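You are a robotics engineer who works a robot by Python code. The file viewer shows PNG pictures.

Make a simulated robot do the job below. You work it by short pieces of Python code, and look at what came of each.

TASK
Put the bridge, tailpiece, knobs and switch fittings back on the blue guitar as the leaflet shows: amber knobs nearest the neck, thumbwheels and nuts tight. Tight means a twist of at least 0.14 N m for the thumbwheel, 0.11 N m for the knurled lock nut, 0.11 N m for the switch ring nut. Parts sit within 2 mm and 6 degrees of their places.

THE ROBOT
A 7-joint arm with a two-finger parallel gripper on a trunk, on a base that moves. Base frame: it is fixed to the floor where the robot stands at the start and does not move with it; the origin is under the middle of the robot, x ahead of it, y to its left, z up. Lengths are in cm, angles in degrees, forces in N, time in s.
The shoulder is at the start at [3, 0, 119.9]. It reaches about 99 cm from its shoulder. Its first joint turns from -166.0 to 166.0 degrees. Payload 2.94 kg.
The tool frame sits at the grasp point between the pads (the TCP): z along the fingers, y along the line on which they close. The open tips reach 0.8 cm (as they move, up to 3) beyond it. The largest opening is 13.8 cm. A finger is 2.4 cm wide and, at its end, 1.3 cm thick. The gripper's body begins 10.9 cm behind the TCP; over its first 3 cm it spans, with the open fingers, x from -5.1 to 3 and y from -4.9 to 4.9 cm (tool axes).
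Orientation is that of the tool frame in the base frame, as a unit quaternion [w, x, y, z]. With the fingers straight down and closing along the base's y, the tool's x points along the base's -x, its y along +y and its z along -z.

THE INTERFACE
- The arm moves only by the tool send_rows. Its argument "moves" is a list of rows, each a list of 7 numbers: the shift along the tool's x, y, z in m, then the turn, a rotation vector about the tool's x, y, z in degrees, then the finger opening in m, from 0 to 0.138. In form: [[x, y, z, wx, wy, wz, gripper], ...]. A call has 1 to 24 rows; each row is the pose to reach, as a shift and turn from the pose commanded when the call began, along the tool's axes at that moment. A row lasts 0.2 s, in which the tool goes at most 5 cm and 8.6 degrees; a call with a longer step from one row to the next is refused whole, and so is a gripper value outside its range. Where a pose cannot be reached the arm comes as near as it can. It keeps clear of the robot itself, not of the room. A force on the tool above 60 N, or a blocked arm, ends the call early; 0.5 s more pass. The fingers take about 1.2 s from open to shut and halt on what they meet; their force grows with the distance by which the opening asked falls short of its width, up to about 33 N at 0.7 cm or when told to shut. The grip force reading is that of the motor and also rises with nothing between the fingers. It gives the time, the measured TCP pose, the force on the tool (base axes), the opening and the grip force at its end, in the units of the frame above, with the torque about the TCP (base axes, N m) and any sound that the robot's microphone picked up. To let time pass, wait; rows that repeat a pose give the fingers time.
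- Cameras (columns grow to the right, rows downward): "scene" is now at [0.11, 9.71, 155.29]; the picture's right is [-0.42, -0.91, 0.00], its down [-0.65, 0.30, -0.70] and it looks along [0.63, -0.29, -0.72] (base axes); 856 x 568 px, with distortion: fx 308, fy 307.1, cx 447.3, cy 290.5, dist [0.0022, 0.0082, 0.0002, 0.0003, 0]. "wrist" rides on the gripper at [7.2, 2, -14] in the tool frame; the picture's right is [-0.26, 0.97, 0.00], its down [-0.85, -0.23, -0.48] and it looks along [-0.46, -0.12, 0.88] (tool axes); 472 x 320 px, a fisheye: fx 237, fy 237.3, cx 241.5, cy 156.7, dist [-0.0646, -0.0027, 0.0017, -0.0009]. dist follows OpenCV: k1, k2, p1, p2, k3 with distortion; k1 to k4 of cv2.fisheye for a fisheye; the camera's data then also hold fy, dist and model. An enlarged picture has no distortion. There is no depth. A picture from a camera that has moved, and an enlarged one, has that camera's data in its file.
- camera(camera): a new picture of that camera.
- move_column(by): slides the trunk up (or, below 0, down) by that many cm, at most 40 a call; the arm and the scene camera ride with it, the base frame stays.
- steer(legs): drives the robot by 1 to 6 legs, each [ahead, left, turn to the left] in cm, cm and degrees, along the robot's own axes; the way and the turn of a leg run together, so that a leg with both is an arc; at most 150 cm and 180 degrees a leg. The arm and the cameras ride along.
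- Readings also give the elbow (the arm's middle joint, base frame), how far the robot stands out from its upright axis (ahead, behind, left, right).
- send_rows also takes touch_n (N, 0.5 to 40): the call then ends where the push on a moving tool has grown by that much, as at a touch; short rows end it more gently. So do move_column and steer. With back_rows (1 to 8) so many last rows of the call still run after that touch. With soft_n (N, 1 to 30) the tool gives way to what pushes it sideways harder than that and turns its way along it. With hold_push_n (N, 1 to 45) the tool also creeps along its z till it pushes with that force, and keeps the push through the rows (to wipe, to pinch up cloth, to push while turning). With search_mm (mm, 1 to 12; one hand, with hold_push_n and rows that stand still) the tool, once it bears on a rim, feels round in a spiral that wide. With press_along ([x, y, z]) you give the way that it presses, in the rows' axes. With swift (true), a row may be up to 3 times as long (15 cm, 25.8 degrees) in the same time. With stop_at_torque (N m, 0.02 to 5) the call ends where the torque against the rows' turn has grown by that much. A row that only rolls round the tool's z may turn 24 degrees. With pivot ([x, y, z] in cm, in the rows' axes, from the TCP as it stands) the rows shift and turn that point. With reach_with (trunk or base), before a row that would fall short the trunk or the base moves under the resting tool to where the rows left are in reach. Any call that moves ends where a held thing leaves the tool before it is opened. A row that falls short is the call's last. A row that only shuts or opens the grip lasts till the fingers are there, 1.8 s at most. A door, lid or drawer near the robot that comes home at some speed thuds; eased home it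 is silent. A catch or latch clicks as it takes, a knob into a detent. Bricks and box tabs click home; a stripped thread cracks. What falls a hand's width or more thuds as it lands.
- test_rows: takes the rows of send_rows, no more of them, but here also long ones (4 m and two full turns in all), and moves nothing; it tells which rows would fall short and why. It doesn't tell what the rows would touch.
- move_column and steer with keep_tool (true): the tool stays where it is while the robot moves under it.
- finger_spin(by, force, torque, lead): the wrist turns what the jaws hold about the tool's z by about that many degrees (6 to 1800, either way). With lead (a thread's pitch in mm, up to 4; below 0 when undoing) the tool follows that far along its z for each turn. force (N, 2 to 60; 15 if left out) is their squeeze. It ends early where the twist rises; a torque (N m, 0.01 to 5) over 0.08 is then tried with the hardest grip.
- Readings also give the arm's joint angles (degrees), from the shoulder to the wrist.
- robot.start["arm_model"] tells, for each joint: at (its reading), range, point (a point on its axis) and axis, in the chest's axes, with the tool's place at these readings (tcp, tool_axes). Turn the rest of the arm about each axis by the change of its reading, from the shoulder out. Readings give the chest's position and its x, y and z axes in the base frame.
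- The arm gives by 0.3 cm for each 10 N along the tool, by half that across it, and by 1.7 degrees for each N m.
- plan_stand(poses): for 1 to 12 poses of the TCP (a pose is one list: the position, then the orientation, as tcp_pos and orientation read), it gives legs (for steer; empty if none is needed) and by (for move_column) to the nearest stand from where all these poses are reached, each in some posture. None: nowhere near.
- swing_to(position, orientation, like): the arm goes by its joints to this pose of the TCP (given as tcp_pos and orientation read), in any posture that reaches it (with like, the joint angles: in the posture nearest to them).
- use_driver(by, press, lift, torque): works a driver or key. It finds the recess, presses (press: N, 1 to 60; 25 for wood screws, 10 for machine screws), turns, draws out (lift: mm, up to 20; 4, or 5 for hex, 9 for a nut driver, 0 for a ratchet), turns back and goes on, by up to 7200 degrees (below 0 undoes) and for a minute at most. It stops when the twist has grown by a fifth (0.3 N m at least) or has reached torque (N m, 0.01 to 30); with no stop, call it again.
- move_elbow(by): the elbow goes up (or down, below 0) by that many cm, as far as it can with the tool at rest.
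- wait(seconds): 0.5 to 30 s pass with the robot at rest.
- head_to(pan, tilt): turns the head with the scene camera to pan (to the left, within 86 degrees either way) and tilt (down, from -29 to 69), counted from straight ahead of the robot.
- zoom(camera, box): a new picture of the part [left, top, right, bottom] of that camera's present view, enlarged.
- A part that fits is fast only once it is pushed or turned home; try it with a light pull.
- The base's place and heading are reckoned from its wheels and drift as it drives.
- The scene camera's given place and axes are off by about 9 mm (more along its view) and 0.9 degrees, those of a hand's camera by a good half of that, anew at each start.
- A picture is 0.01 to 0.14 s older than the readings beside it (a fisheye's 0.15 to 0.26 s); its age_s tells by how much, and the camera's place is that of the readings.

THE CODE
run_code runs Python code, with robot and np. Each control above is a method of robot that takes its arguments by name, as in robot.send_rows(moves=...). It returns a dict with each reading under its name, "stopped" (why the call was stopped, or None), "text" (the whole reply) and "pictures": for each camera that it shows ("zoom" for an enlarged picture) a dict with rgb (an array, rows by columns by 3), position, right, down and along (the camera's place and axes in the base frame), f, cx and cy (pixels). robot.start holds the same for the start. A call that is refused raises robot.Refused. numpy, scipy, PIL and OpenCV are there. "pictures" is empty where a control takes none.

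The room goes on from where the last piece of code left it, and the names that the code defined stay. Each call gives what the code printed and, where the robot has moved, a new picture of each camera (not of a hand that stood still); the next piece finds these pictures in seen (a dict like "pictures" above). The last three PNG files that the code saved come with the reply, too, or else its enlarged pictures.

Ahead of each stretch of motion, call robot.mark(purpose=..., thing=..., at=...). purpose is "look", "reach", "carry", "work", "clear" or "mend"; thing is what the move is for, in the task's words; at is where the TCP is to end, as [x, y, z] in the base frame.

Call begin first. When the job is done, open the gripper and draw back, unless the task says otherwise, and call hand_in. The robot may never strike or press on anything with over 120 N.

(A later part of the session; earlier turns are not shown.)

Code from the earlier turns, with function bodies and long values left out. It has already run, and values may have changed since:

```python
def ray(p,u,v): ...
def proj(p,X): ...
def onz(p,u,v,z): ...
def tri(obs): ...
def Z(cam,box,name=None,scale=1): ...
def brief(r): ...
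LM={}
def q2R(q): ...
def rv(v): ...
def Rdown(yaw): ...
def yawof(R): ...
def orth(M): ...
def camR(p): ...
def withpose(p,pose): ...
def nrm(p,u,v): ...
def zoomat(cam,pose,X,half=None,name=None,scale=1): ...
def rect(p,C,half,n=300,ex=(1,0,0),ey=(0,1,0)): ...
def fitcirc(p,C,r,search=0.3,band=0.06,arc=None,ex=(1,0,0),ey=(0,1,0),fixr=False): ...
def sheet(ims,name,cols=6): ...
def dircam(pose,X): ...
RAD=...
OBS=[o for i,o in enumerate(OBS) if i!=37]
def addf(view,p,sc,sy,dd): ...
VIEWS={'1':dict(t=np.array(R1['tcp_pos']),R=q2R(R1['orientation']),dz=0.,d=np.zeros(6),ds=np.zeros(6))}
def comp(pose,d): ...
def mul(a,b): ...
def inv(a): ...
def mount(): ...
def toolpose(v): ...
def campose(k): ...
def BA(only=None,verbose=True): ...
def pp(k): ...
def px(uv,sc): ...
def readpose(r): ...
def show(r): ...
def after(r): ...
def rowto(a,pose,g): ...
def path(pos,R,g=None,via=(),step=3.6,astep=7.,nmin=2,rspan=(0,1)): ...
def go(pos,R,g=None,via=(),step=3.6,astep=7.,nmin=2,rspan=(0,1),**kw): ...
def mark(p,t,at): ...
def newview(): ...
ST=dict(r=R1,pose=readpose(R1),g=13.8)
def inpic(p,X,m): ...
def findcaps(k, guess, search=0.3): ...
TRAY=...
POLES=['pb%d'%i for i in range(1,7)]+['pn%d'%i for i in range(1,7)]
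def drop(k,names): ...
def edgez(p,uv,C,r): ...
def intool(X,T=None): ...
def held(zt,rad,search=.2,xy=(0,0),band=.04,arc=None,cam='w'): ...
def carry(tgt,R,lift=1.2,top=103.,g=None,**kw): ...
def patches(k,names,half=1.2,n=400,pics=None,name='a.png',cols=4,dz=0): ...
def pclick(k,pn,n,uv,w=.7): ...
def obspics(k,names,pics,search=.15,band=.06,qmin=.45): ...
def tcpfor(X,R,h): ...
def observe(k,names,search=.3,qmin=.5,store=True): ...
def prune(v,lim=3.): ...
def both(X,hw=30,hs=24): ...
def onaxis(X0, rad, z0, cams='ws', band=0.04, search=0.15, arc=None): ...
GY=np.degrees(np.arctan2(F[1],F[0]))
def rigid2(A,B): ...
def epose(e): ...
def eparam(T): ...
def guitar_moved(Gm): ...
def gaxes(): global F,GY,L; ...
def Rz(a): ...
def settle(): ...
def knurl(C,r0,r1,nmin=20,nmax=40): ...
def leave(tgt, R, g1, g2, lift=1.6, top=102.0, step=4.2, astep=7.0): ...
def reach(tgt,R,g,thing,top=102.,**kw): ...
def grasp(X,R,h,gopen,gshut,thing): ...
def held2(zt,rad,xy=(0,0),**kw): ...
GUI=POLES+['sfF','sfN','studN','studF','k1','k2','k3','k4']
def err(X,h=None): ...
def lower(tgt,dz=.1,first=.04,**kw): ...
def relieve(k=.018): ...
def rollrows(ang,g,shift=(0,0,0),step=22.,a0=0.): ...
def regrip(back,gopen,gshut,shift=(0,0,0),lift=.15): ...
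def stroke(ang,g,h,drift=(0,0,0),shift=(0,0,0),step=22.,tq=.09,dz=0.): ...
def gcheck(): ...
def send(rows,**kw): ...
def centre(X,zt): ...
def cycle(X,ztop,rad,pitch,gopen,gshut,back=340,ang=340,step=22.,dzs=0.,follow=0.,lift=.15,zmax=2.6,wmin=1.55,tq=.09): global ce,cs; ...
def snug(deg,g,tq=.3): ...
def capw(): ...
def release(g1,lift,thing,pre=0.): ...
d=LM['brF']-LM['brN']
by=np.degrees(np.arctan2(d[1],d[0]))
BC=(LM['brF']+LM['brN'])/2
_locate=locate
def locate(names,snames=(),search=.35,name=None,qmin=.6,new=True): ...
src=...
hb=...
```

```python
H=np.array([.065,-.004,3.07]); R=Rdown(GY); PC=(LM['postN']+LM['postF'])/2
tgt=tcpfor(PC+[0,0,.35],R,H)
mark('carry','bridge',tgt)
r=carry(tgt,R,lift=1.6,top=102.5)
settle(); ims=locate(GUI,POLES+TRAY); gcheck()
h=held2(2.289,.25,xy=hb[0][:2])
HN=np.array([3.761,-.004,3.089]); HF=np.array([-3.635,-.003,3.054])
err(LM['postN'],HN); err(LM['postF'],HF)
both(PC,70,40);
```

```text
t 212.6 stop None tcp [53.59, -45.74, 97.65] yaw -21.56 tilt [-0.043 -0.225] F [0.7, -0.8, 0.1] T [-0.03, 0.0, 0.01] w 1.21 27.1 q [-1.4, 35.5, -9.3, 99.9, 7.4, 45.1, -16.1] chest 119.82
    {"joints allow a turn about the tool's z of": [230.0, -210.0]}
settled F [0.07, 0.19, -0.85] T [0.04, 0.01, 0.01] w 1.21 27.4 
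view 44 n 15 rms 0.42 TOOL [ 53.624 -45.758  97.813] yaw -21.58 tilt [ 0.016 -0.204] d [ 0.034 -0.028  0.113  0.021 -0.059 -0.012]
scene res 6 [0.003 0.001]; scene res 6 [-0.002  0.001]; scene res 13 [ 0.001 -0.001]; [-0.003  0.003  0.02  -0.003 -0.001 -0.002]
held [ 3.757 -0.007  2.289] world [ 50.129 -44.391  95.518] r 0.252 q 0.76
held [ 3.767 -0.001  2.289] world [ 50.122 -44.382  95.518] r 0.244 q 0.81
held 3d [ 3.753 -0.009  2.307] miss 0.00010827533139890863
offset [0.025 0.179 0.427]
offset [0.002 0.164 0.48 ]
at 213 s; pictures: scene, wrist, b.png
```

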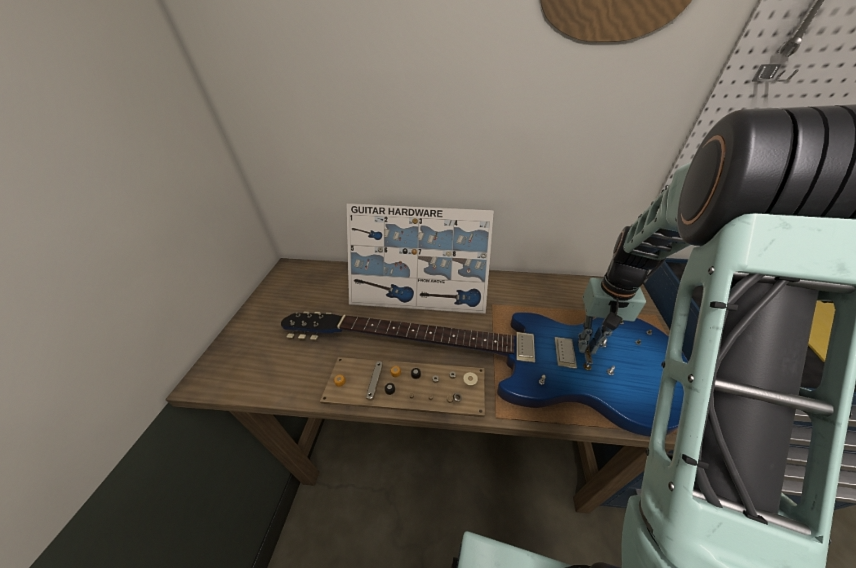

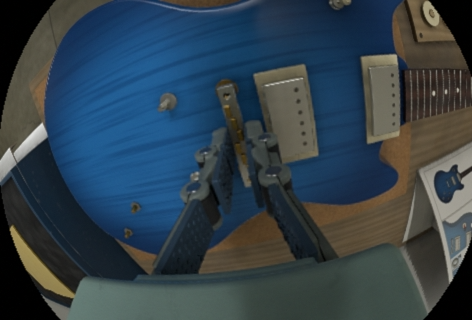

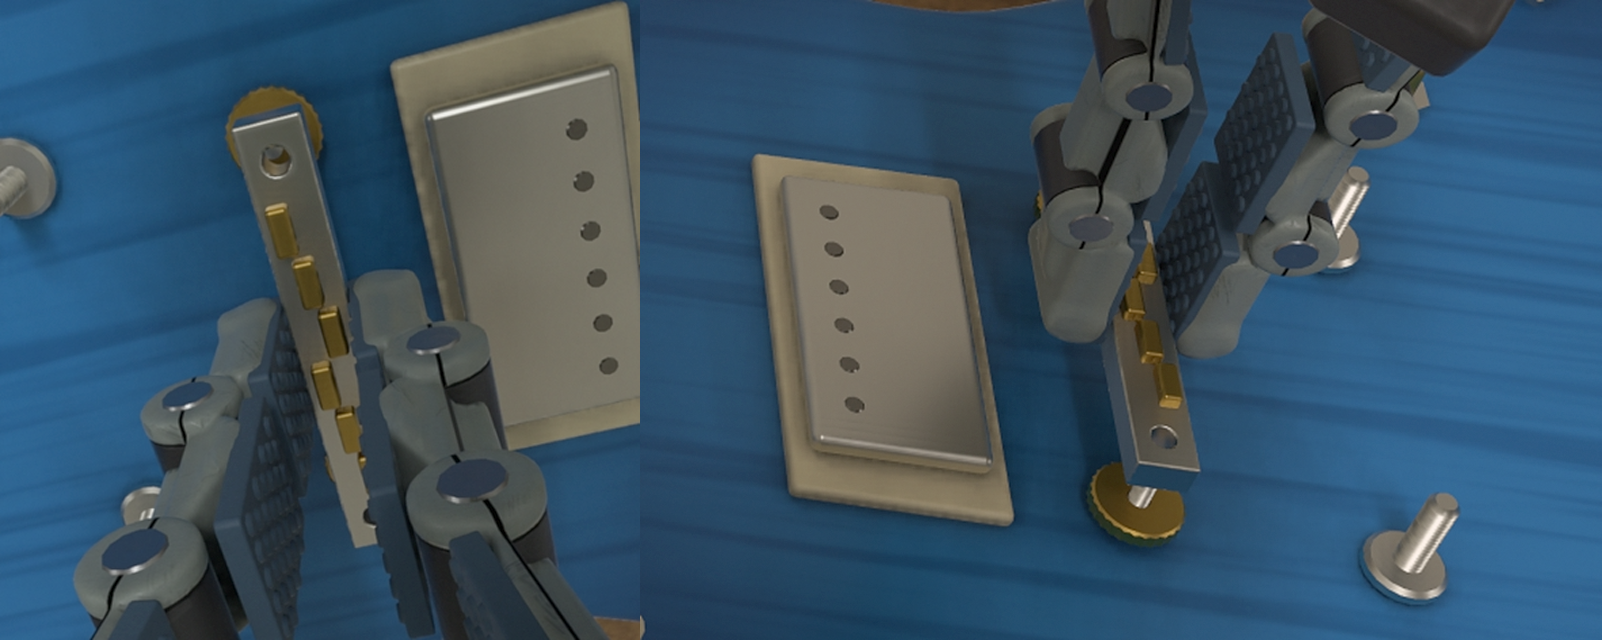

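```python
def approach(X,dz=.08,tol=.085,tries=3):
    for i in range(tries):
        T=ST['pose']; r=go(tcpfor(X+[0,0,dz],T[1],H),T[1],step=.4,nmin=1 if i else 2); settle(); locate(GUI); e=err(X)
        if np.hypot(*e[:2])<tol: return True
        if np.linalg.norm(ST['r']['mean force'])>3: return False
        dz=min(dz,max(.03,e[2]))
    return False
mark('carry','bridge',tcpfor(np.r_[PC[:2],93.39],R,H))
if approach(PC):
    err(LM['postN'],HN); err(LM['postF'],HF)
    r=lower(tcpfor(np.r_[PC[:2],93.2],ST['pose'][1],H),touch_n=6); settle(); locate(GUI); err(LM['postN'],HN); err(LM['postF'],HF)
both(PC,70,40);
```

```text
t 213.7 stop None tcp [53.59, -46.01, 97.45] yaw -21.43 tilt [-0.043 -0.225] F [0.2, -0.7, -1.4] T [0.01, 0.01, -0.01] w 1.21 27.1 q [-1.2, 35.9, -9.2, 99.7, 7.4, 44.8, -16.3] chest 119.82
    {"joints allow a turn about the tool's z of": [230.0, -210.0]}
settled F [0.16, -0.22, -0.37] T [0.02, -0.01, -0.02] w 1.21 27.7 
view 45 n 15 rms 0.31 TOOL [ 53.606 -45.971  97.5  ] yaw -21.55 tilt [-0.028 -0.195] d [ 0.016  0.039  0.04  -0.083  0.007  0.127]
offset [-0.008 -0.04   0.142]
offset [ 0.005 -0.035  0.117]
offset [-0.017 -0.047  0.165]
t 217.1 stop None tcp [53.56, -46.07, 96.4] yaw -21.56 tilt [-0.113  0.021] F [0.0, 1.6, 2.0] T [0.06, 0.08, -0.03] w 1.21 27.4 q [-1.0, 37.1, -9.0, 99.6, 7.6, 43.9, -16.5] chest 119.82
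    {"joints allow a turn about the tool's z of": [230.0, -210.0]}
settled F [0.39, 0.61, 2.46] T [0.05, 0.11, 0.04] w 1.21 27.1 
view 46 n 15 rms 0.45 TOOL [ 53.648 -45.996  96.466] yaw -21.48 tilt [-0.224 -0.036] d [ 0.078  0.084  0.066 -0.079 -0.001  0.088]
offset [ 0.034 -0.056 -0.902]
offset [ 0.016 -0.059 -0.885]
at 218 s; pictures: scene, wrist, b.png
```

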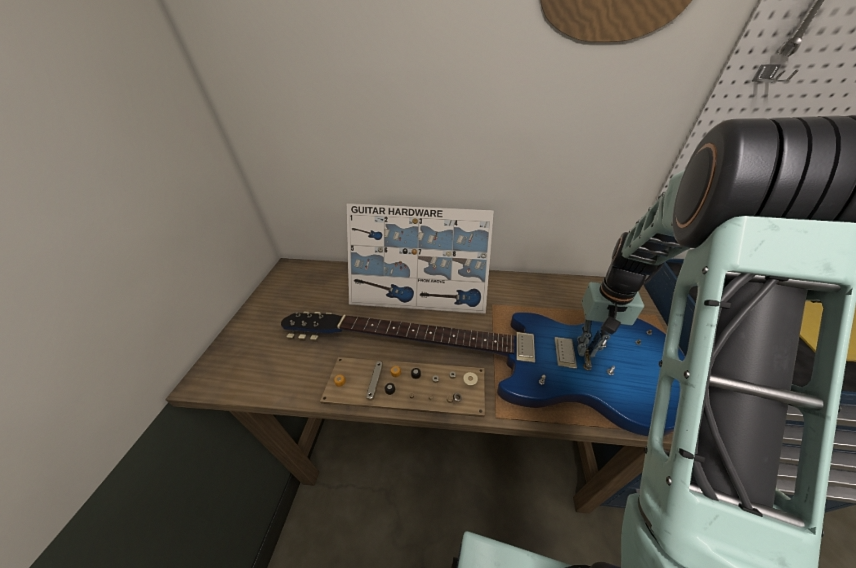

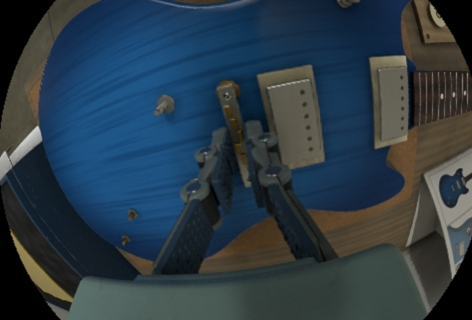

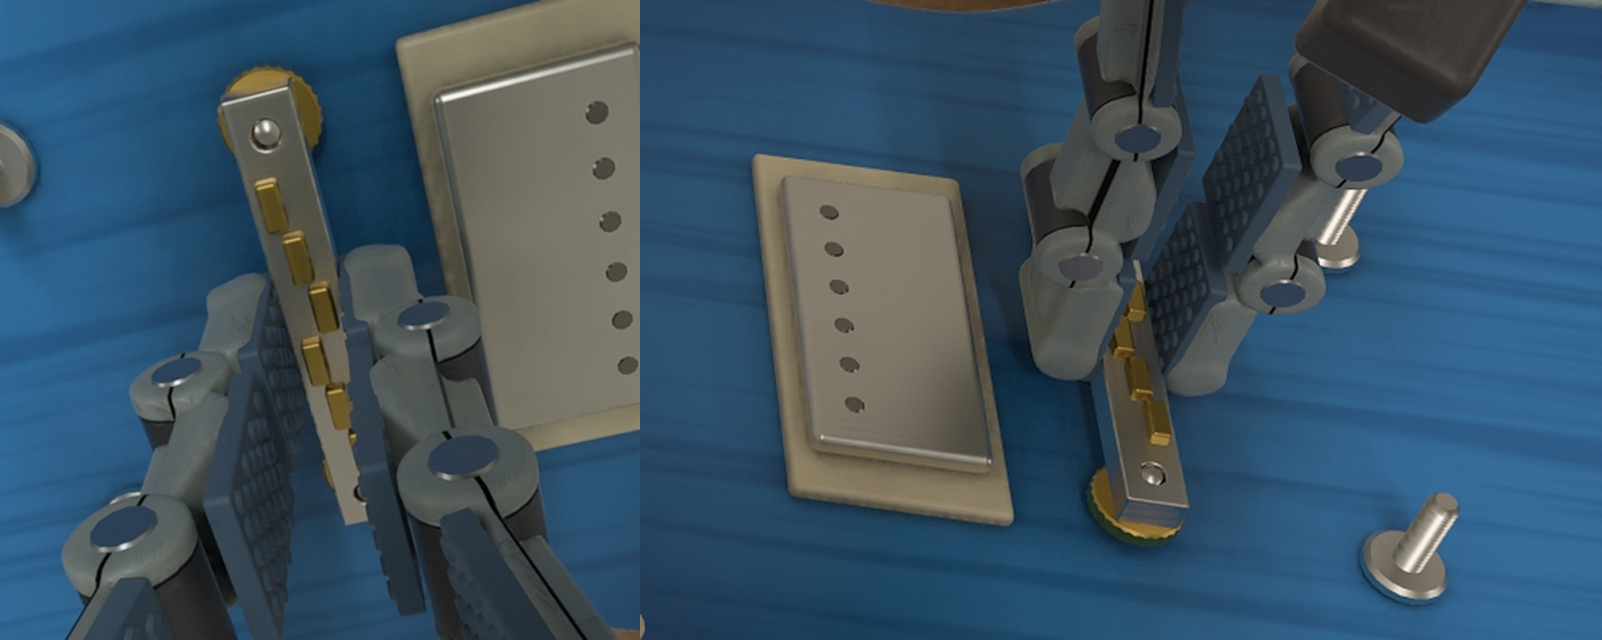

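```python
mark('work','bridge',ST['pose'][0])
r=send([[0,0,.001,0,0,0,.0055],[0,0,.002,0,0,0,.0055]])
ST['pose']=toolpose('46'); ST['pose']=(ST['pose'][0]-[0,0,.3],ST['pose'][1])
release(2.1,2.4,'bridge',pre=.27)
d=LM['tpF']-LM['tpN']; ty=np.degrees(np.arctan2(d[1],d[0])); TC=(LM['tpF']+LM['tpN'])/2; print(ty,TC,np.linalg.norm(d))
r=reach(TC+[0,0,2.0+1.8],ty,2.75,'tailpiece')
settle(); ims=locate(TRAY,TRAY); print(intool(LM['tpN']),intool(LM['tpF']))
both(TC,70,40); zoomat('scene',campose('s'+ST['v']),PC,32,'c.png',1.3);
```

```text
t 218.3 stop None tcp [53.56, -46.07, 96.39] yaw -21.56 tilt [-0.134 -0.091] F [2.0, 1.5, 10.5] T [0.08, 0.19, 0.02] w 1.21 27.5 q [-1.0, 37.3, -9.0, 99.4, 7.6, 44.1, -16.5] chest 119.88
    {"joints allow a turn about the tool's z of": [230.0, -210.0]}
t 219.8 stop None tcp [53.46, -45.92, 98.34] yaw -21.56 tilt [-0.021 -0.113] F [-1.2, 0.1, -0.6] T [0.0, 0.0, 0.0] w 2.11 0.1 q [-1.2, 34.9, -9.2, 99.6, 7.1, 46.0, -16.1] chest 119.84
    {"joints allow a turn about the tool's z of": [230.0, -210.0]}
-16.775827192237692 [59.056  5.525 90.034] 8.19805814613469
t 224.1 stop None tcp [58.84, 5.2, 93.99] yaw -16.68 tilt [0.017 0.113] F [-0.1, -0.2, 0.3] T [-0.01, -0.05, 0.01] w 2.74 0.0 q [-53.6, 43.4, -1.3, 92.4, 1.4, 44.2, 42.2] chest 119.97
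    {"joints allow a turn about the tool's z of": [170.0, -260.0]}
settled F [0.35, -0.17, -0.18] T [0.03, -0.02, -0.02] w 2.74 0.0 
view 47 n 12 rms 0.63 TOOL [59.025  5.24  93.886] yaw -16.70 tilt [0.148 0.156] d [ 0.185  0.02  -0.104  0.059 -0.018 -0.023]
view 47 n 12 rms 0.66 TOOL [59.025  5.241 93.887] yaw -16.71 tilt [0.143 0.15 ] d [ 0.185  0.021 -0.103  0.053 -0.013 -0.029]
[4.157 0.273 3.848] [-4.041  0.264  3.858]
at 225 s; pictures: scene, wrist, b.png, c.png
```

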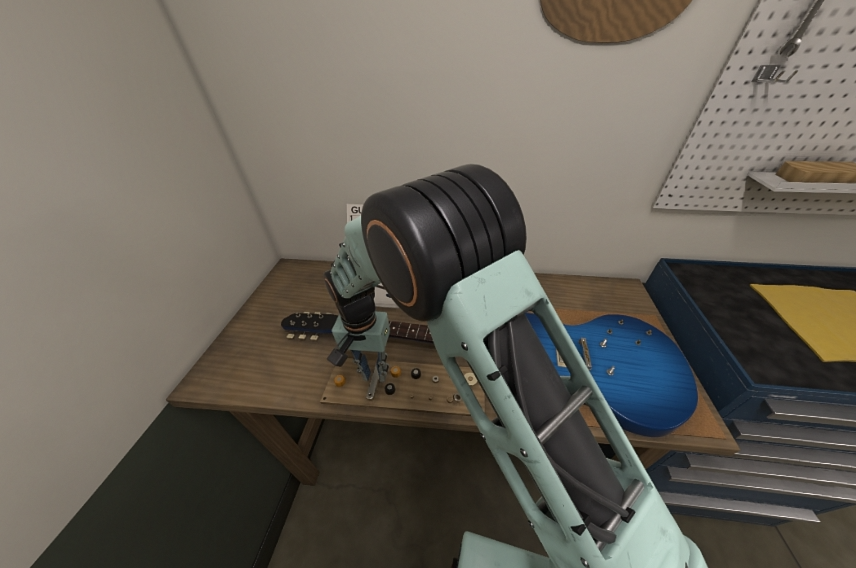

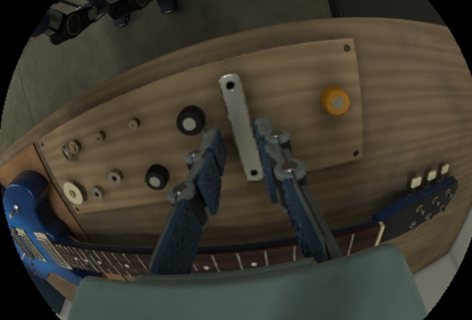

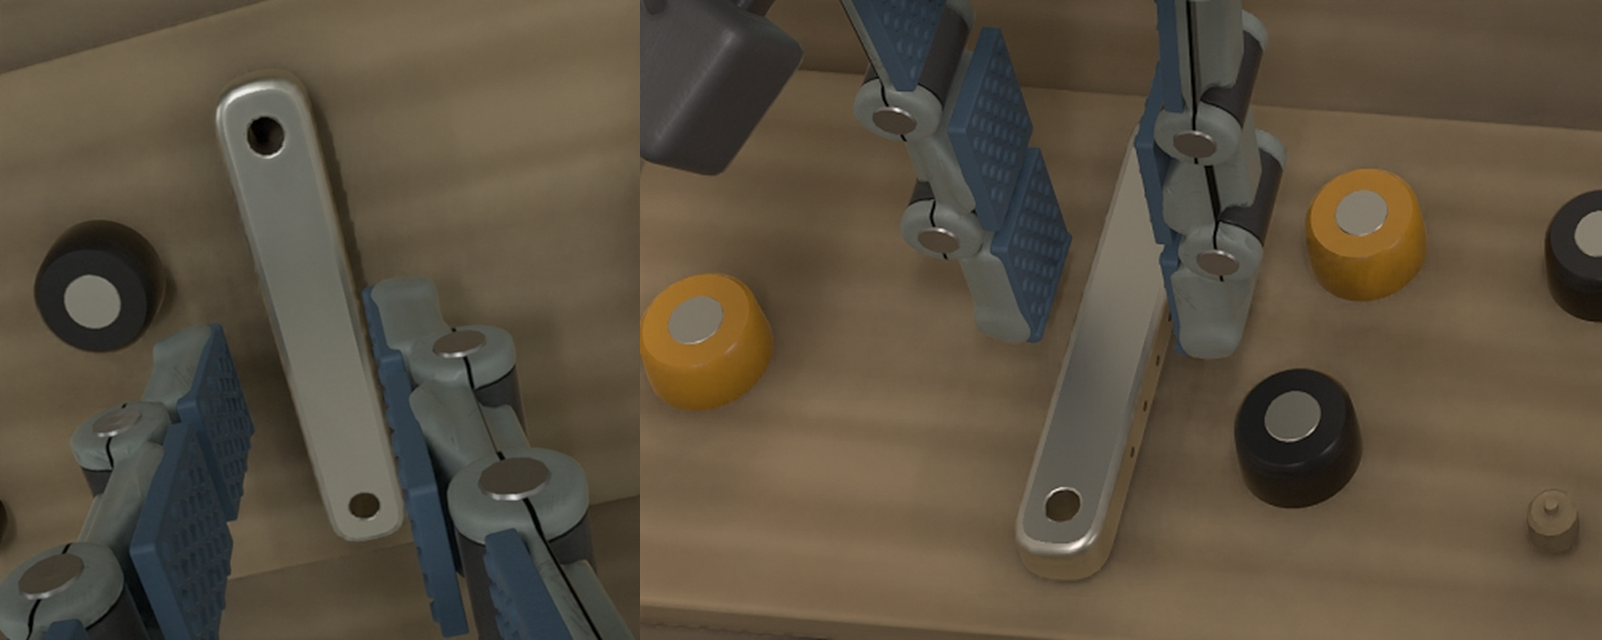

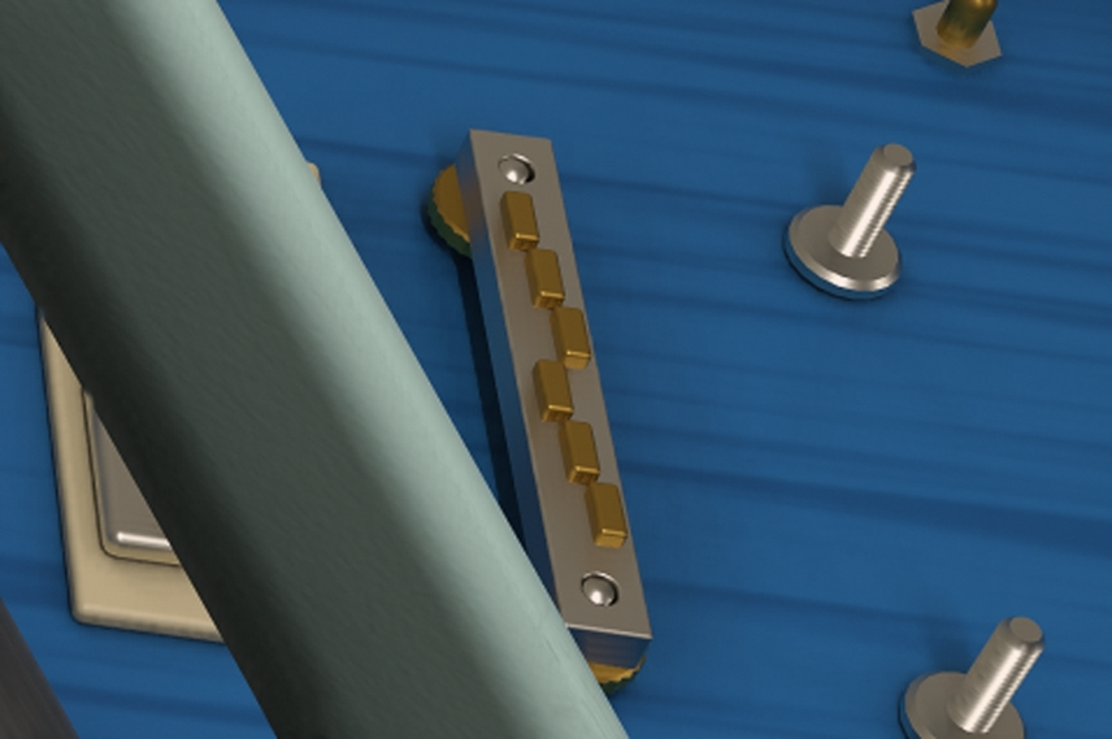

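```python
r=grasp(TC,ST['pose'][1],[0,-.005,2.0],2.75,1.0,'tailpiece')
TRAY.remove('tpN'); TRAY.remove('tpF')
locate(TRAY)
hb=[]
for n in ('tpN','tpF'):
    x=intool(LM[n]); hb.append(held(x[2],.338,xy=x[:2])[0])
assert 1.5<r['grip_width']<2.0
HN=hb[0]+[0,0,1.2]; HF=hb[1]+[0,0,1.2]; H=(HN+HF)/2; R=Rdown(GY); SC=(LM['studN']+LM['studF'])/2
tgt=tcpfor(SC+[0,0,.45],R,H)
mark('carry','tailpiece',tgt)
r=carry(tgt,R,lift=1.8,top=103)
settle(); ims=locate(GUI,POLES+TRAY); gcheck()
h=held2(hb[0][2],.338,xy=hb[0][:2]); held(hb[1][2],.338,xy=hb[1][:2])
err(LM['studN'],HN); err(LM['studF'],HF)
both(SC,70,40);
```

```text
t 226.1 stop None tcp [59.14, 5.71, 92.14] yaw -16.68 tilt [0.017 0.113] F [0.7, -0.7, 0.5] T [0.02, -0.04, 0.04] w 1.79 23.9 q [-53.9, 45.5, -1.2, 91.8, 1.4, 42.6, 42.5] chest 119.97
    {"joints allow a turn about the tool's z of": [170.0, -260.0]}
view 48 n 9 rms 0.47 TOOL [59.163  5.657 92.11 ] yaw -16.71 tilt [0.023 0.128] d [ 0.023 -0.053 -0.03   0.015 -0.007 -0.024]
held [4.142 0.003 2.078] world [55.198  6.855 90.033] r 0.339 q 1.00
held [-4.036 -0.001  2.072] world [63.029  4.501 90.037] r 0.336 q 1.00
t 231.3 stop None tcp [51.8, -50.55, 99.06] yaw -21.43 tilt [-0.155 -0.204] F [-1.3, 0.2, -0.5] T [0.01, 0.03, 0.01] w 1.79 23.5 q [3.0, 36.1, -11.0, 96.7, 8.3, 47.9, -22.3] chest 119.93
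    {"joints allow a turn about the tool's z of": [230.0, -200.0]}
settled F [-0.25, -0.07, -0.98] T [-0.03, 0.0, 0.0] w 1.79 24.1 
view 49 n 16 rms 0.37 TOOL [ 51.786 -50.585  98.948] yaw -21.53 tilt [-0.108 -0.226] d [-0.004 -0.095  0.048 -0.022 -0.047 -0.098]
scene res 6 [0.    0.002]; scene res 6 [-0.001  0.001]; scene res 11 [ 0.001 -0.003]; [-0.005  0.002  0.079 -0.006 -0.008 -0.002]
held [ 4.147 -0.004  2.078] world [ 47.923 -49.075  96.871] r 0.342 q 0.83
held [4.181 0.021 2.078] world [ 47.899 -49.039  96.871] r 0.338 q 0.96
held 3d [ 4.134 -0.011  2.139] miss 0.00015779123308838313
held [-4.037 -0.004  2.072] world [ 55.536 -52.078  96.875] r 0.334 q 1.00
offset [0.099 0.203 0.501]
offset [0.055 0.176 0.507]
at 232 s; pictures: scene, wrist, b.png
```

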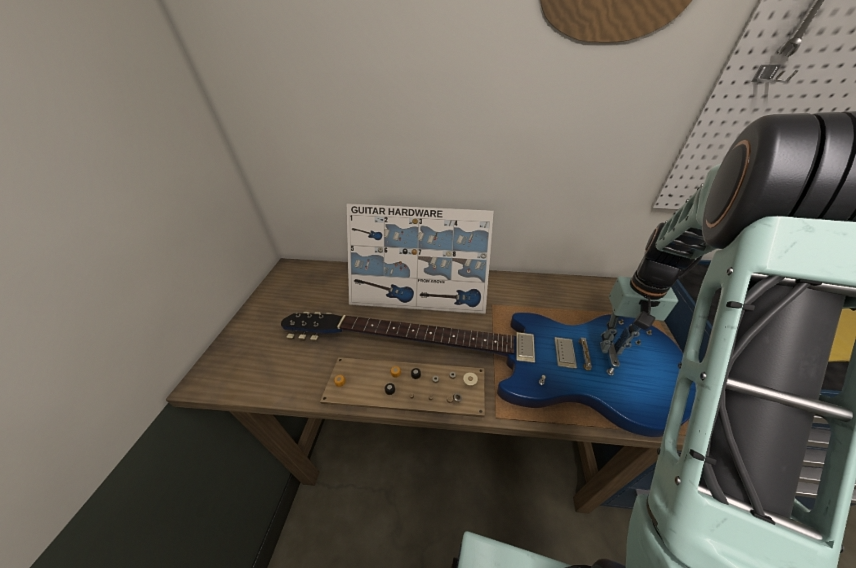

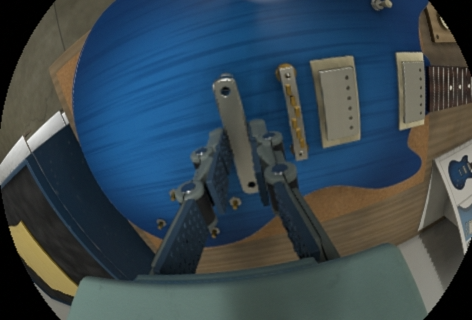

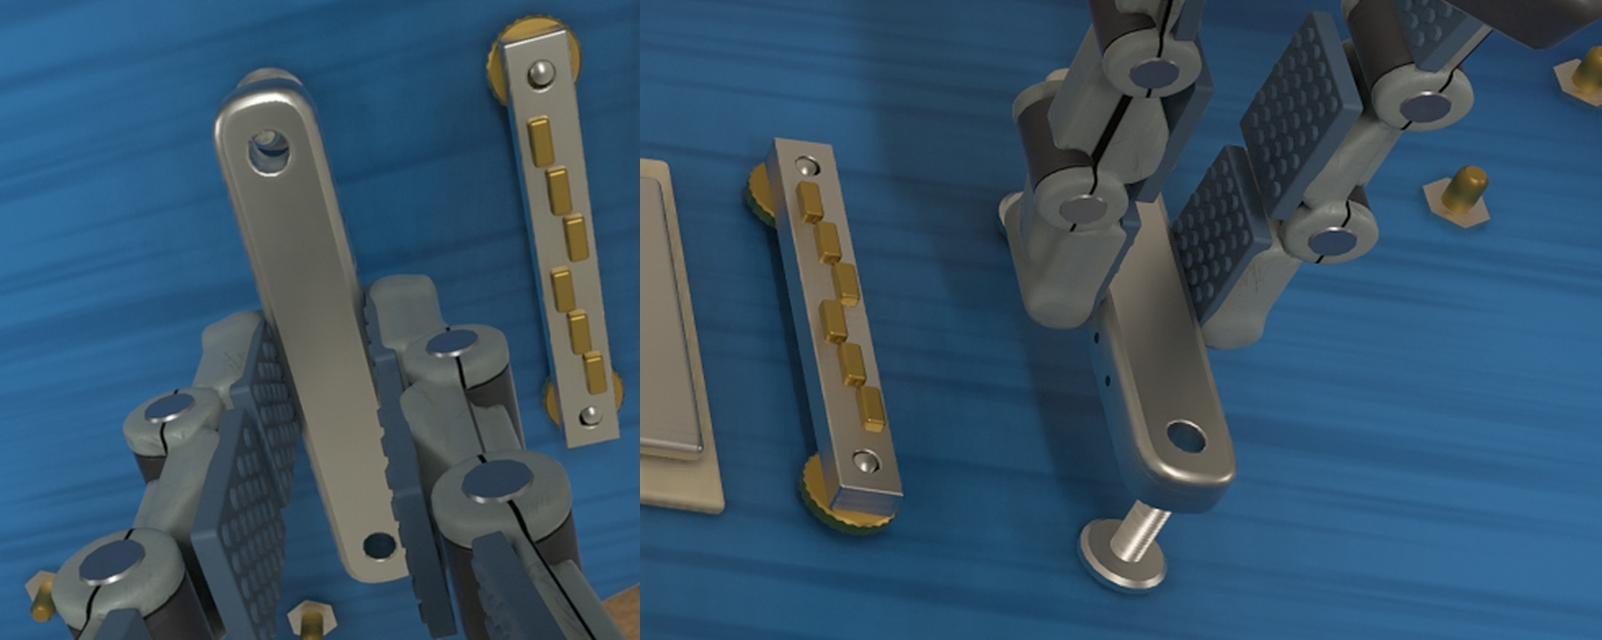

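```python
GUI=POLES+['k1','k2','k3','k4']
H=H+[0,-.005,.02]
mark('carry','tailpiece',tcpfor(np.r_[SC[:2],93.08],R,H))
if approach(SC):
    err(LM['studN'],HN); err(LM['studF'],HF)
    r=lower(tcpfor(np.r_[SC[:2],92.8],ST['pose'][1],H),dz=.15,touch_n=7); settle(); locate(GUI); err(LM['studN'],HN); err(LM['studF'],HF)
both(SC,70,40); print(LM['studN'],LM['sfN'])
```

```text
t 232.6 stop None tcp [51.68, -50.86, 98.56] yaw -21.43 tilt [-0.155 -0.204] F [-0.2, 0.7, -0.1] T [-0.02, 0.02, 0.0] w 1.79 23.7 q [3.4, 36.6, -10.9, 96.5, 8.4, 47.6, -22.6] chest 119.93
    {"joints allow a turn about the tool's z of": [230.0, -200.0]}
settled F [0.16, -0.21, -1.0] T [-0.03, -0.01, -0.02] w 1.79 23.8 
view 50 n 16 rms 0.81 TOOL [ 51.685 -50.871  98.57 ] yaw -21.56 tilt [-0.083 -0.214] d [ 0.005 -0.001  0.02  -0.011 -0.072 -0.127]
offset [-0.023 -0.101  0.106]
t 233.5 stop None tcp [51.72, -50.79, 98.42] yaw -21.43 tilt [-0.155 -0.204] F [0.6, -0.2, -1.4] T [0.02, -0.01, 0.0] w 1.79 23.6 q [3.3, 36.6, -10.9, 96.7, 8.4, 47.5, -22.5] chest 119.93
    {"joints allow a turn about the tool's z of": [230.0, -200.0]}
settled F [0.49, 0.18, -0.83] T [0.01, 0.01, 0.04] w 1.79 24.2 
view 51 n 16 rms 0.61 TOOL [ 51.716 -50.766  98.536] yaw -21.55 tilt [-0.089 -0.207] d [-0.004  0.034  0.106 -0.003 -0.067 -0.116]
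offset [0.007 0.004 0.072]
offset [0.031 0.024 0.088]
offset [-0.014 -0.005  0.095]
t 237.8 stop None tcp [51.59, -50.74, 96.41] yaw -21.32 tilt [ 0.113 -0.021] F [0.9, 1.8, 3.7] T [0.11, 0.16, 0.04] w 1.79 23.8 q [4.1, 38.8, -10.2, 97.1, 9.1, 44.9, -23.4] chest 119.94
    {"joints allow a turn about the tool's z of": [230.0, -200.0]}
settled F [0.01, 0.69, 4.45] T [0.11, 0.06, 0.02] w 1.79 23.5 
view 52 n 16 rms 0.59 TOOL [ 51.61  -50.803  96.341] yaw -21.36 tilt [0.114 0.004] d [ 0.02  -0.073 -0.069  0.026 -0.001 -0.046]
offset [-0.068 -0.014 -2.114]
offset [-0.103 -0.019 -2.092]
[ 47.829 -49.278  95.17 ] [ 47.828 -49.282  92.896]
at 238 s; pictures: scene, wrist, b.png
```

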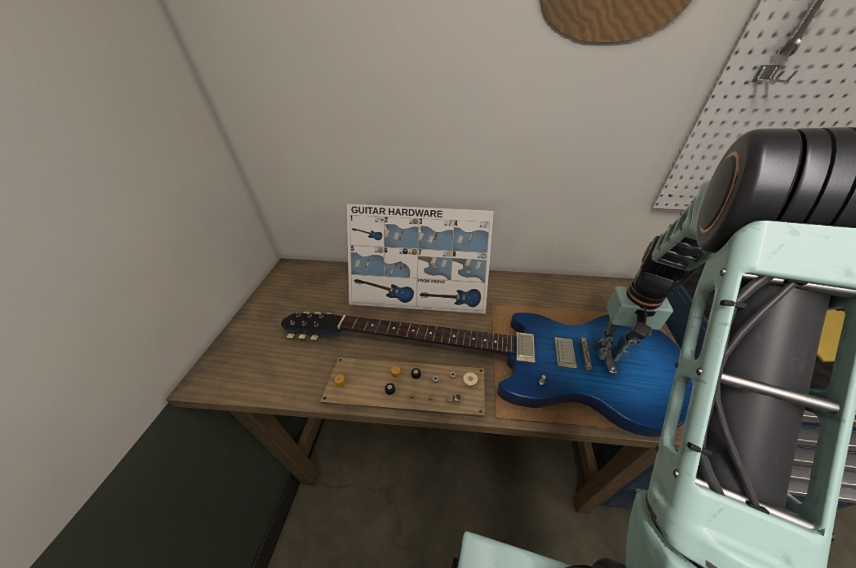

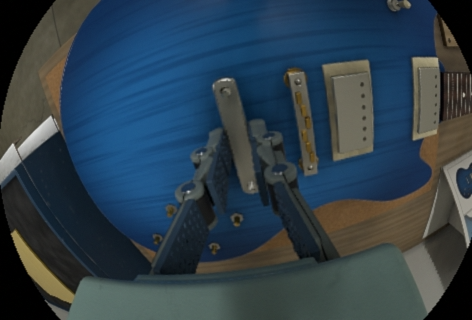

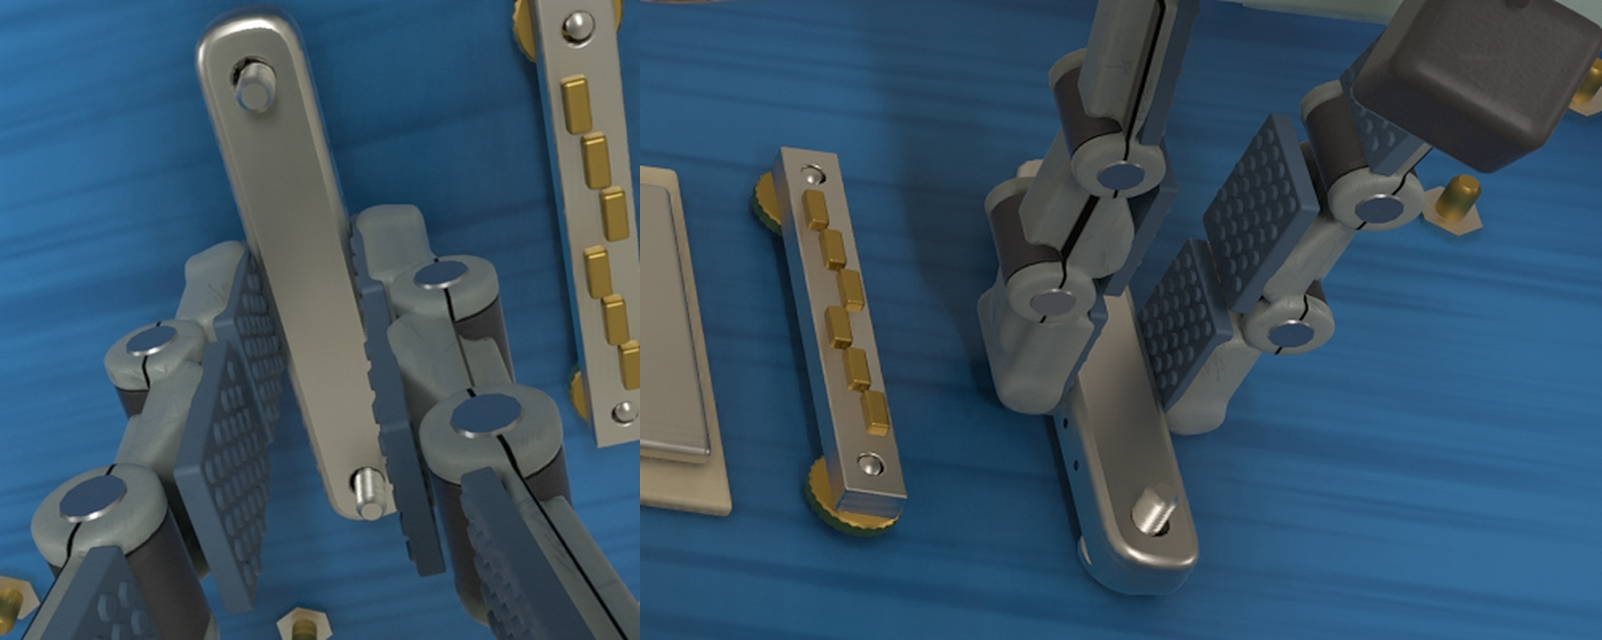

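```python
mark('work','tailpiece',ST['pose'][0])
T=ST['pose']
r=send([[0,0,.0008,0,0,0,.01],[0,0,.0016,0,0,0,.01]])
ST['pose']=(T[0]-[0,0,.32],T[1])
release(2.5,3.0,'tailpiece',pre=.3)
r=reach(LM['nutB']+[0,0,2.17+1.7],-16.8,2.5,'knurled lock nut')
settle(); ims=locate(TRAY,TRAY); print(intool(LM['nutB']))
for n in ('nutA','plate','peg'): print(n,intool(LM[n]))
both(LM['nutB'],50,30); zoomat('scene',campose('s'+ST['v']),SC,32,'c.png',1.3);
```

```text
t 238.8 stop None tcp [51.59, -50.73, 96.41] yaw -21.32 tilt [ 0.113 -0.021] F [1.2, 0.1, 9.0] T [0.14, 0.12, 0.0] w 1.79 23.8 q [4.1, 38.8, -10.2, 97.1, 9.0, 44.9, -23.4] chest 120.0
    {"joints allow a turn about the tool's z of": [230.0, -200.0]}
t 240.7 stop None tcp [51.71, -50.69, 98.94] yaw -21.32 tilt [ 0.113 -0.021] F [-0.8, -0.6, 0.0] T [0.02, 0.03, 0.01] w 2.52 0.1 q [3.7, 36.1, -10.5, 96.6, 8.4, 47.9, -22.8] chest 119.86
    {"joints allow a turn about the tool's z of": [230.0, -200.0]}
t 244.2 stop None tcp [56.3, -13.45, 93.59] yaw -16.91 tilt [-0.147 -0.21 ] F [0.9, 0.2, -0.3] T [0.02, 0.0, 0.02] w 2.52 0.0 q [-36.7, 34.7, -4.4, 110.3, 4.0, 35.3, 20.4] chest 119.85
    {"joints allow a turn about the tool's z of": [200.0, -250.0]}
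settled F [0.25, 0.25, 0.01] T [0.04, 0.0, 0.02] w 2.52 0.0 
view 53 n 11 rms 0.56 TOOL [ 56.251 -13.491  93.656] yaw -16.93 tilt [-0.105 -0.178] d [-0.039 -0.091 -0.014  0.032 -0.042 -0.023]
[-0.298  0.391  3.902]
nutA [1.199 4.453 3.892]
plate [ 0.585 -3.968  3.794]
peg [5.989 0.501 3.497]
at 245 s; pictures: scene, wrist, b.png, c.png
```

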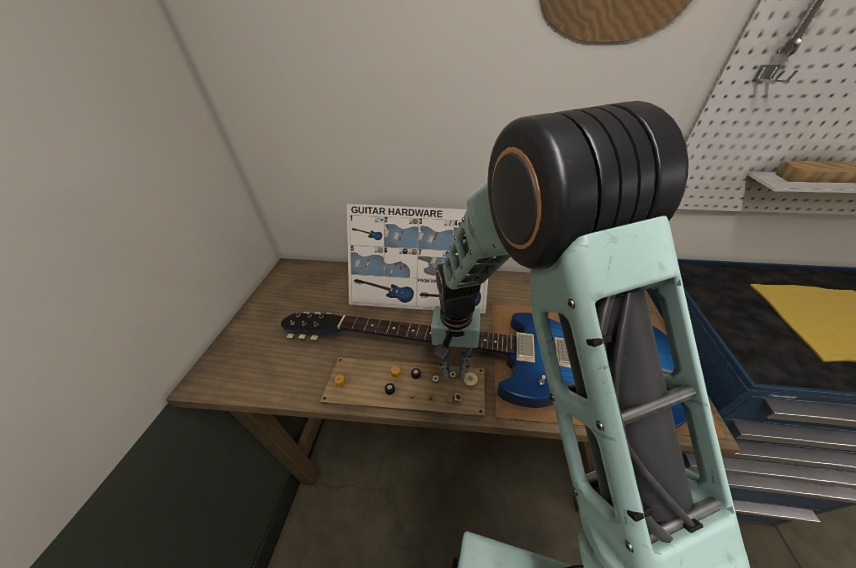

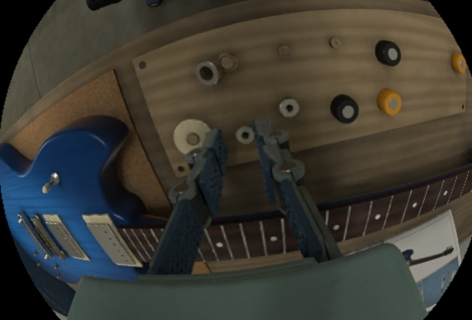

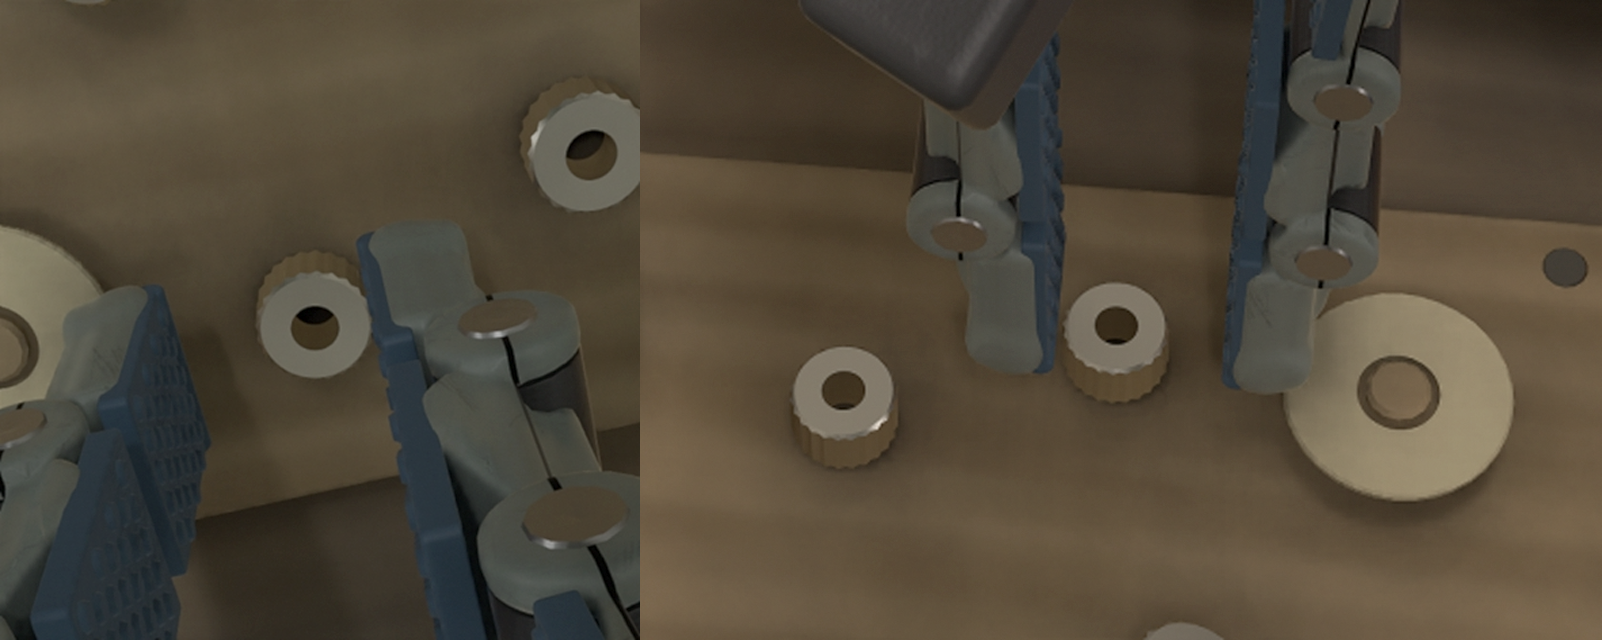

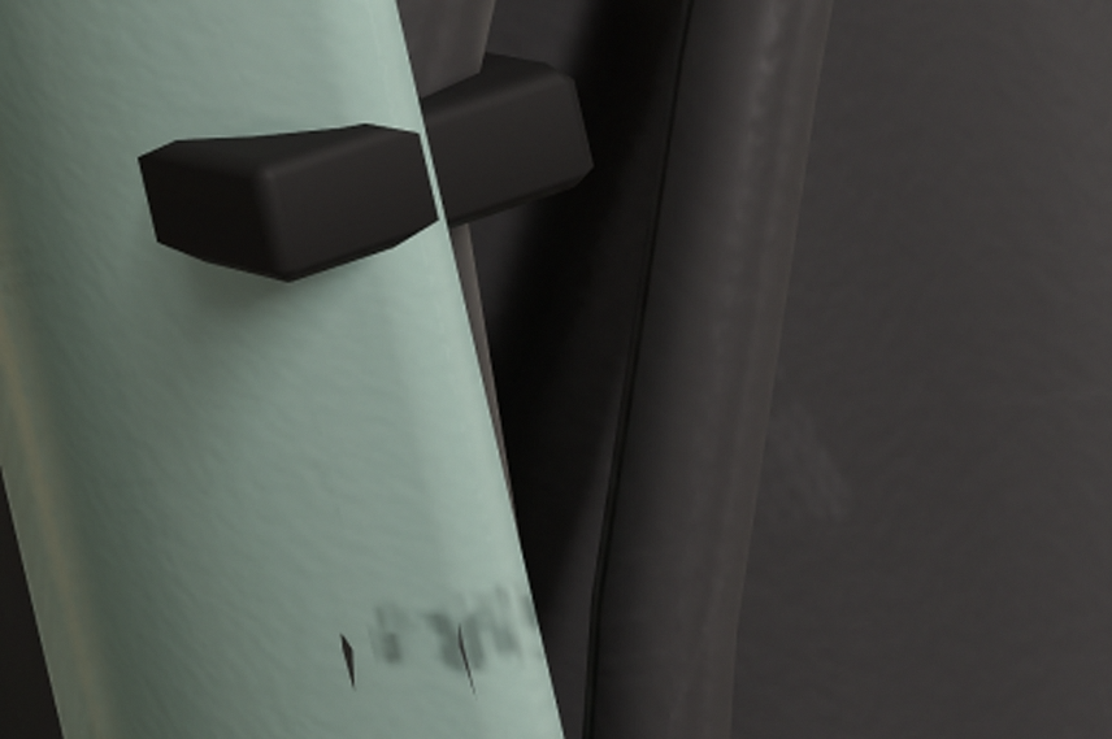

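```python
T=ST['pose']; R=Rz(45)@T[1]; tgt=tcpfor(LM['nutB'],R,[0,-.005,2.17]); d=tgt-T[0]
mark('reach','knurled lock nut',tgt)
rows=[rowto(T,(T[0]+d*[a,a,b],Rz(45*a)@T[1]),2.5) for a,b in zip((.12,.3,.48,.66,.84,1,1,1),(.06,.14,.22,.3,.38,.5,.8,1))]
r=send(rows); settle(); locate(TRAY); h=intool(LM['nutB']); print(h)
T=ST['pose']; tg=tcpfor(LM['nutB'],T[1],[0,-.005,2.17]); 
rows=([rowto(T,(tg,T[1]),2.5)] if np.linalg.norm(tg-T[0])>.07 else []); rows.append((rows[-1][:6] if rows else [0]*6)+[.0105])
r=send(rows); TRAY.remove('nutB'); locate(TRAY); hn,_=held(intool(LM['nutB'])[2],.328)
both(LM['nutB'],50,30);
```

```text
t 246.6 stop None tcp [56.94, -13.04, 91.85] yaw 28.13 tilt [-0.028  0.111] F [-0.6, -0.5, 3.3] T [-0.08, -0.01, -0.01] w 2.52 0.1 q [-27.8, 37.7, 7.0, 109.0, -7.6, 33.8, -14.8] chest 119.86
    {"joints allow a turn about the tool's z of": [240.0, -200.0]}
settled F [-0.43, 0.14, 3.27] T [0.0, -0.02, 0.02] w 2.52 0.1 
view 54 n 10 rms 0.50 TOOL [ 57.011 -13.019  91.932] yaw 28.20 tilt [0.042 0.079] d [ 0.071  0.021  0.082  0.079 -0.042  0.075]
[ 0.42  -0.002  2.18 ]
t 248.1 stop None tcp [56.68, -13.32, 91.95] yaw 28.24 tilt [0.111 0.028] F [1.0, 0.2, 0.3] T [-0.03, -0.02, -0.01] w 1.48 19.1 q [-27.5, 37.3, 7.0, 110.0, -7.7, 33.1, -15.1] chest 119.85
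    {"joints allow a turn about the tool's z of": [240.0, -200.0]}
view 55 n 9 rms 0.61 TOOL [ 56.631 -13.28   91.868] yaw 28.28 tilt [0.102 0.07 ] d [-0.049  0.04  -0.082  0.042  0.009  0.045]
held [-0.021 -0.01   2.116] world [ 56.658 -13.276  89.752] r 0.333 q 1.00
at 248 s; pictures: scene, wrist, b.png
```

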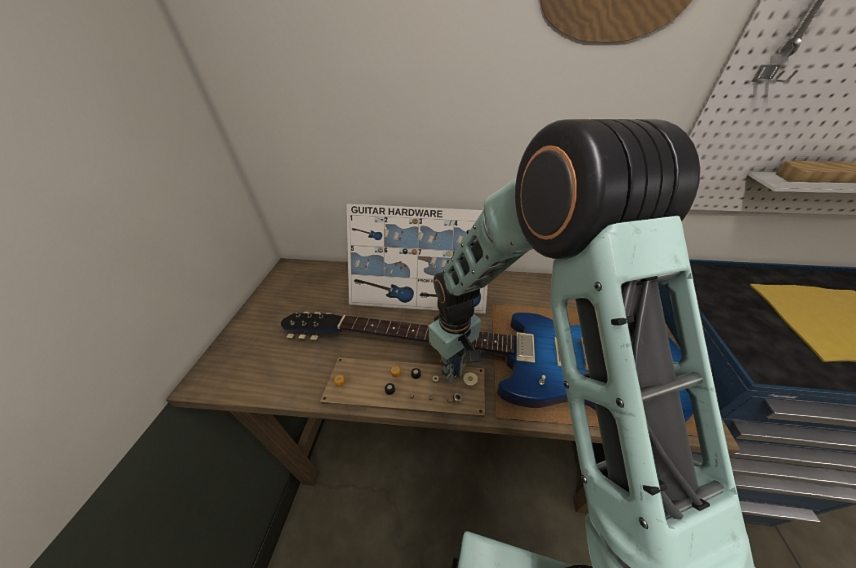

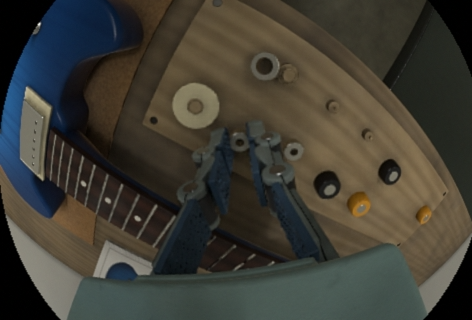

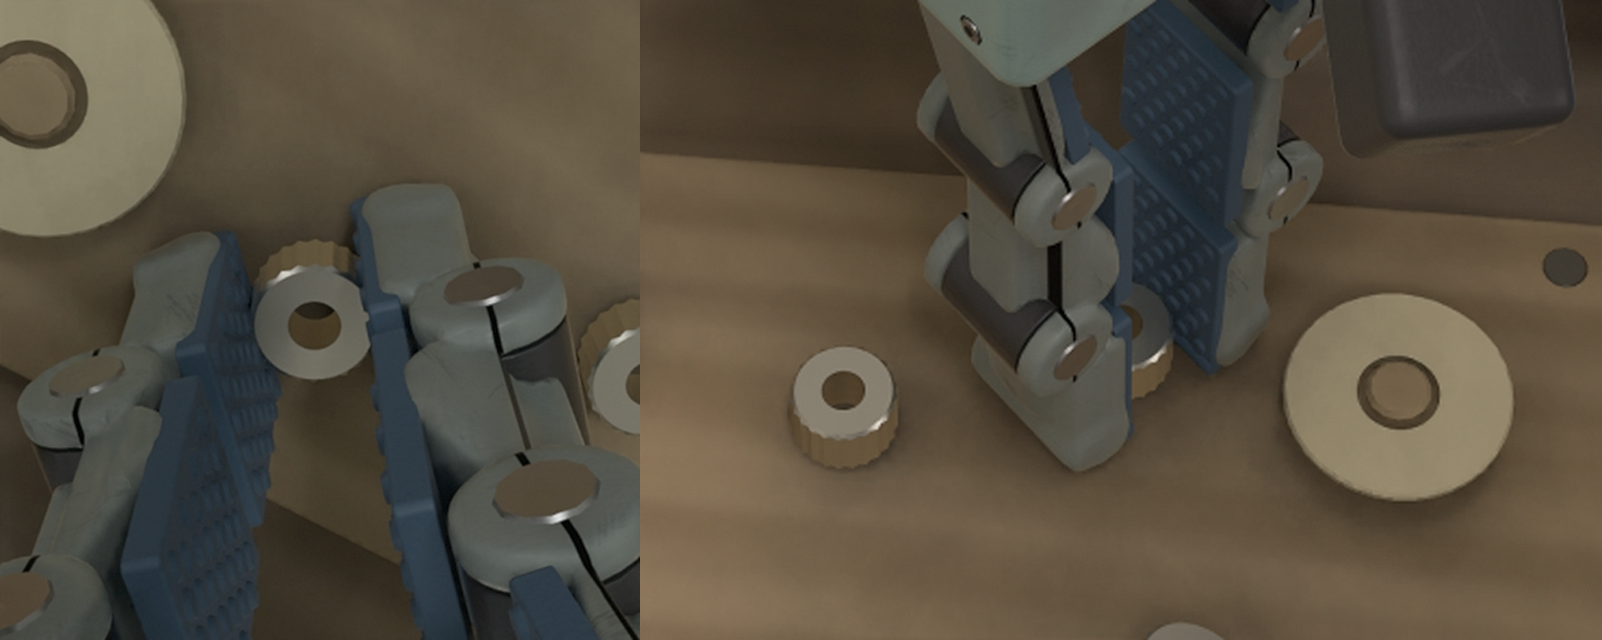

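```python
H=hn+[0,0,.9]; R=Rdown(28.2)
tgt=tcpfor(LM['studF']+[0,0,.5],R,H)
mark('carry','knurled lock nut',tgt)
r=carry(tgt,R,lift=1.6,top=102.5)
GUI=POLES+['k1','k2','k3','k4','studN']
settle(); ims=locate(GUI,POLES+TRAY,name='c.png'); gcheck()
held(hn[2],.328); err(LM['studF'])
print('tailpiece top'); onaxis(LM['studN'],.338,94.2,arc=[(100,260)],search=.1)
both(LM['studF'],50,30);
```

```text
t 252.0 stop None tcp [55.31, -52.29, 98.61] yaw 28.35 tilt [ 0.028 -0.111] F [-0.3, -0.1, 0.3] T [0.01, 0.02, -0.02] w 1.48 18.3 q [13.3, 41.0, 4.0, 87.3, -3.6, 51.6, -62.5] chest 119.85
    {"joints allow a turn about the tool's z of": [270.0, -140.0]}
settled F [-0.2, 0.06, 0.22] T [0.03, -0.06, 0.02] w 1.48 18.9 
view 56 n 15 rms 0.24 TOOL [ 55.227 -52.423  98.588] yaw 28.27 tilt [ 0.051 -0.153] d [ 0.097 -0.073  0.028 -0.041 -0.023 -0.082]
scene res 6 [0.001 0.002]; scene res 6 [-0.001  0.001]; scene res 10 [-0.    -0.002]; [-0.007  0.003  0.075 -0.006 -0.006  0.001]
held [-0.021 -0.01   2.116] world [ 55.252 -52.428  96.472] r 0.335 q 0.81
offset [-0.225 -0.175  0.404]
tailpiece top
w z 94.197 side [-0.076  0.001] r 0.343 q 0.49
s z 94.196 side [-0.039 -0.026] r 0.309 q 0.80
at 252 s; pictures: scene, wrist, c.png, a.png, b.png
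```

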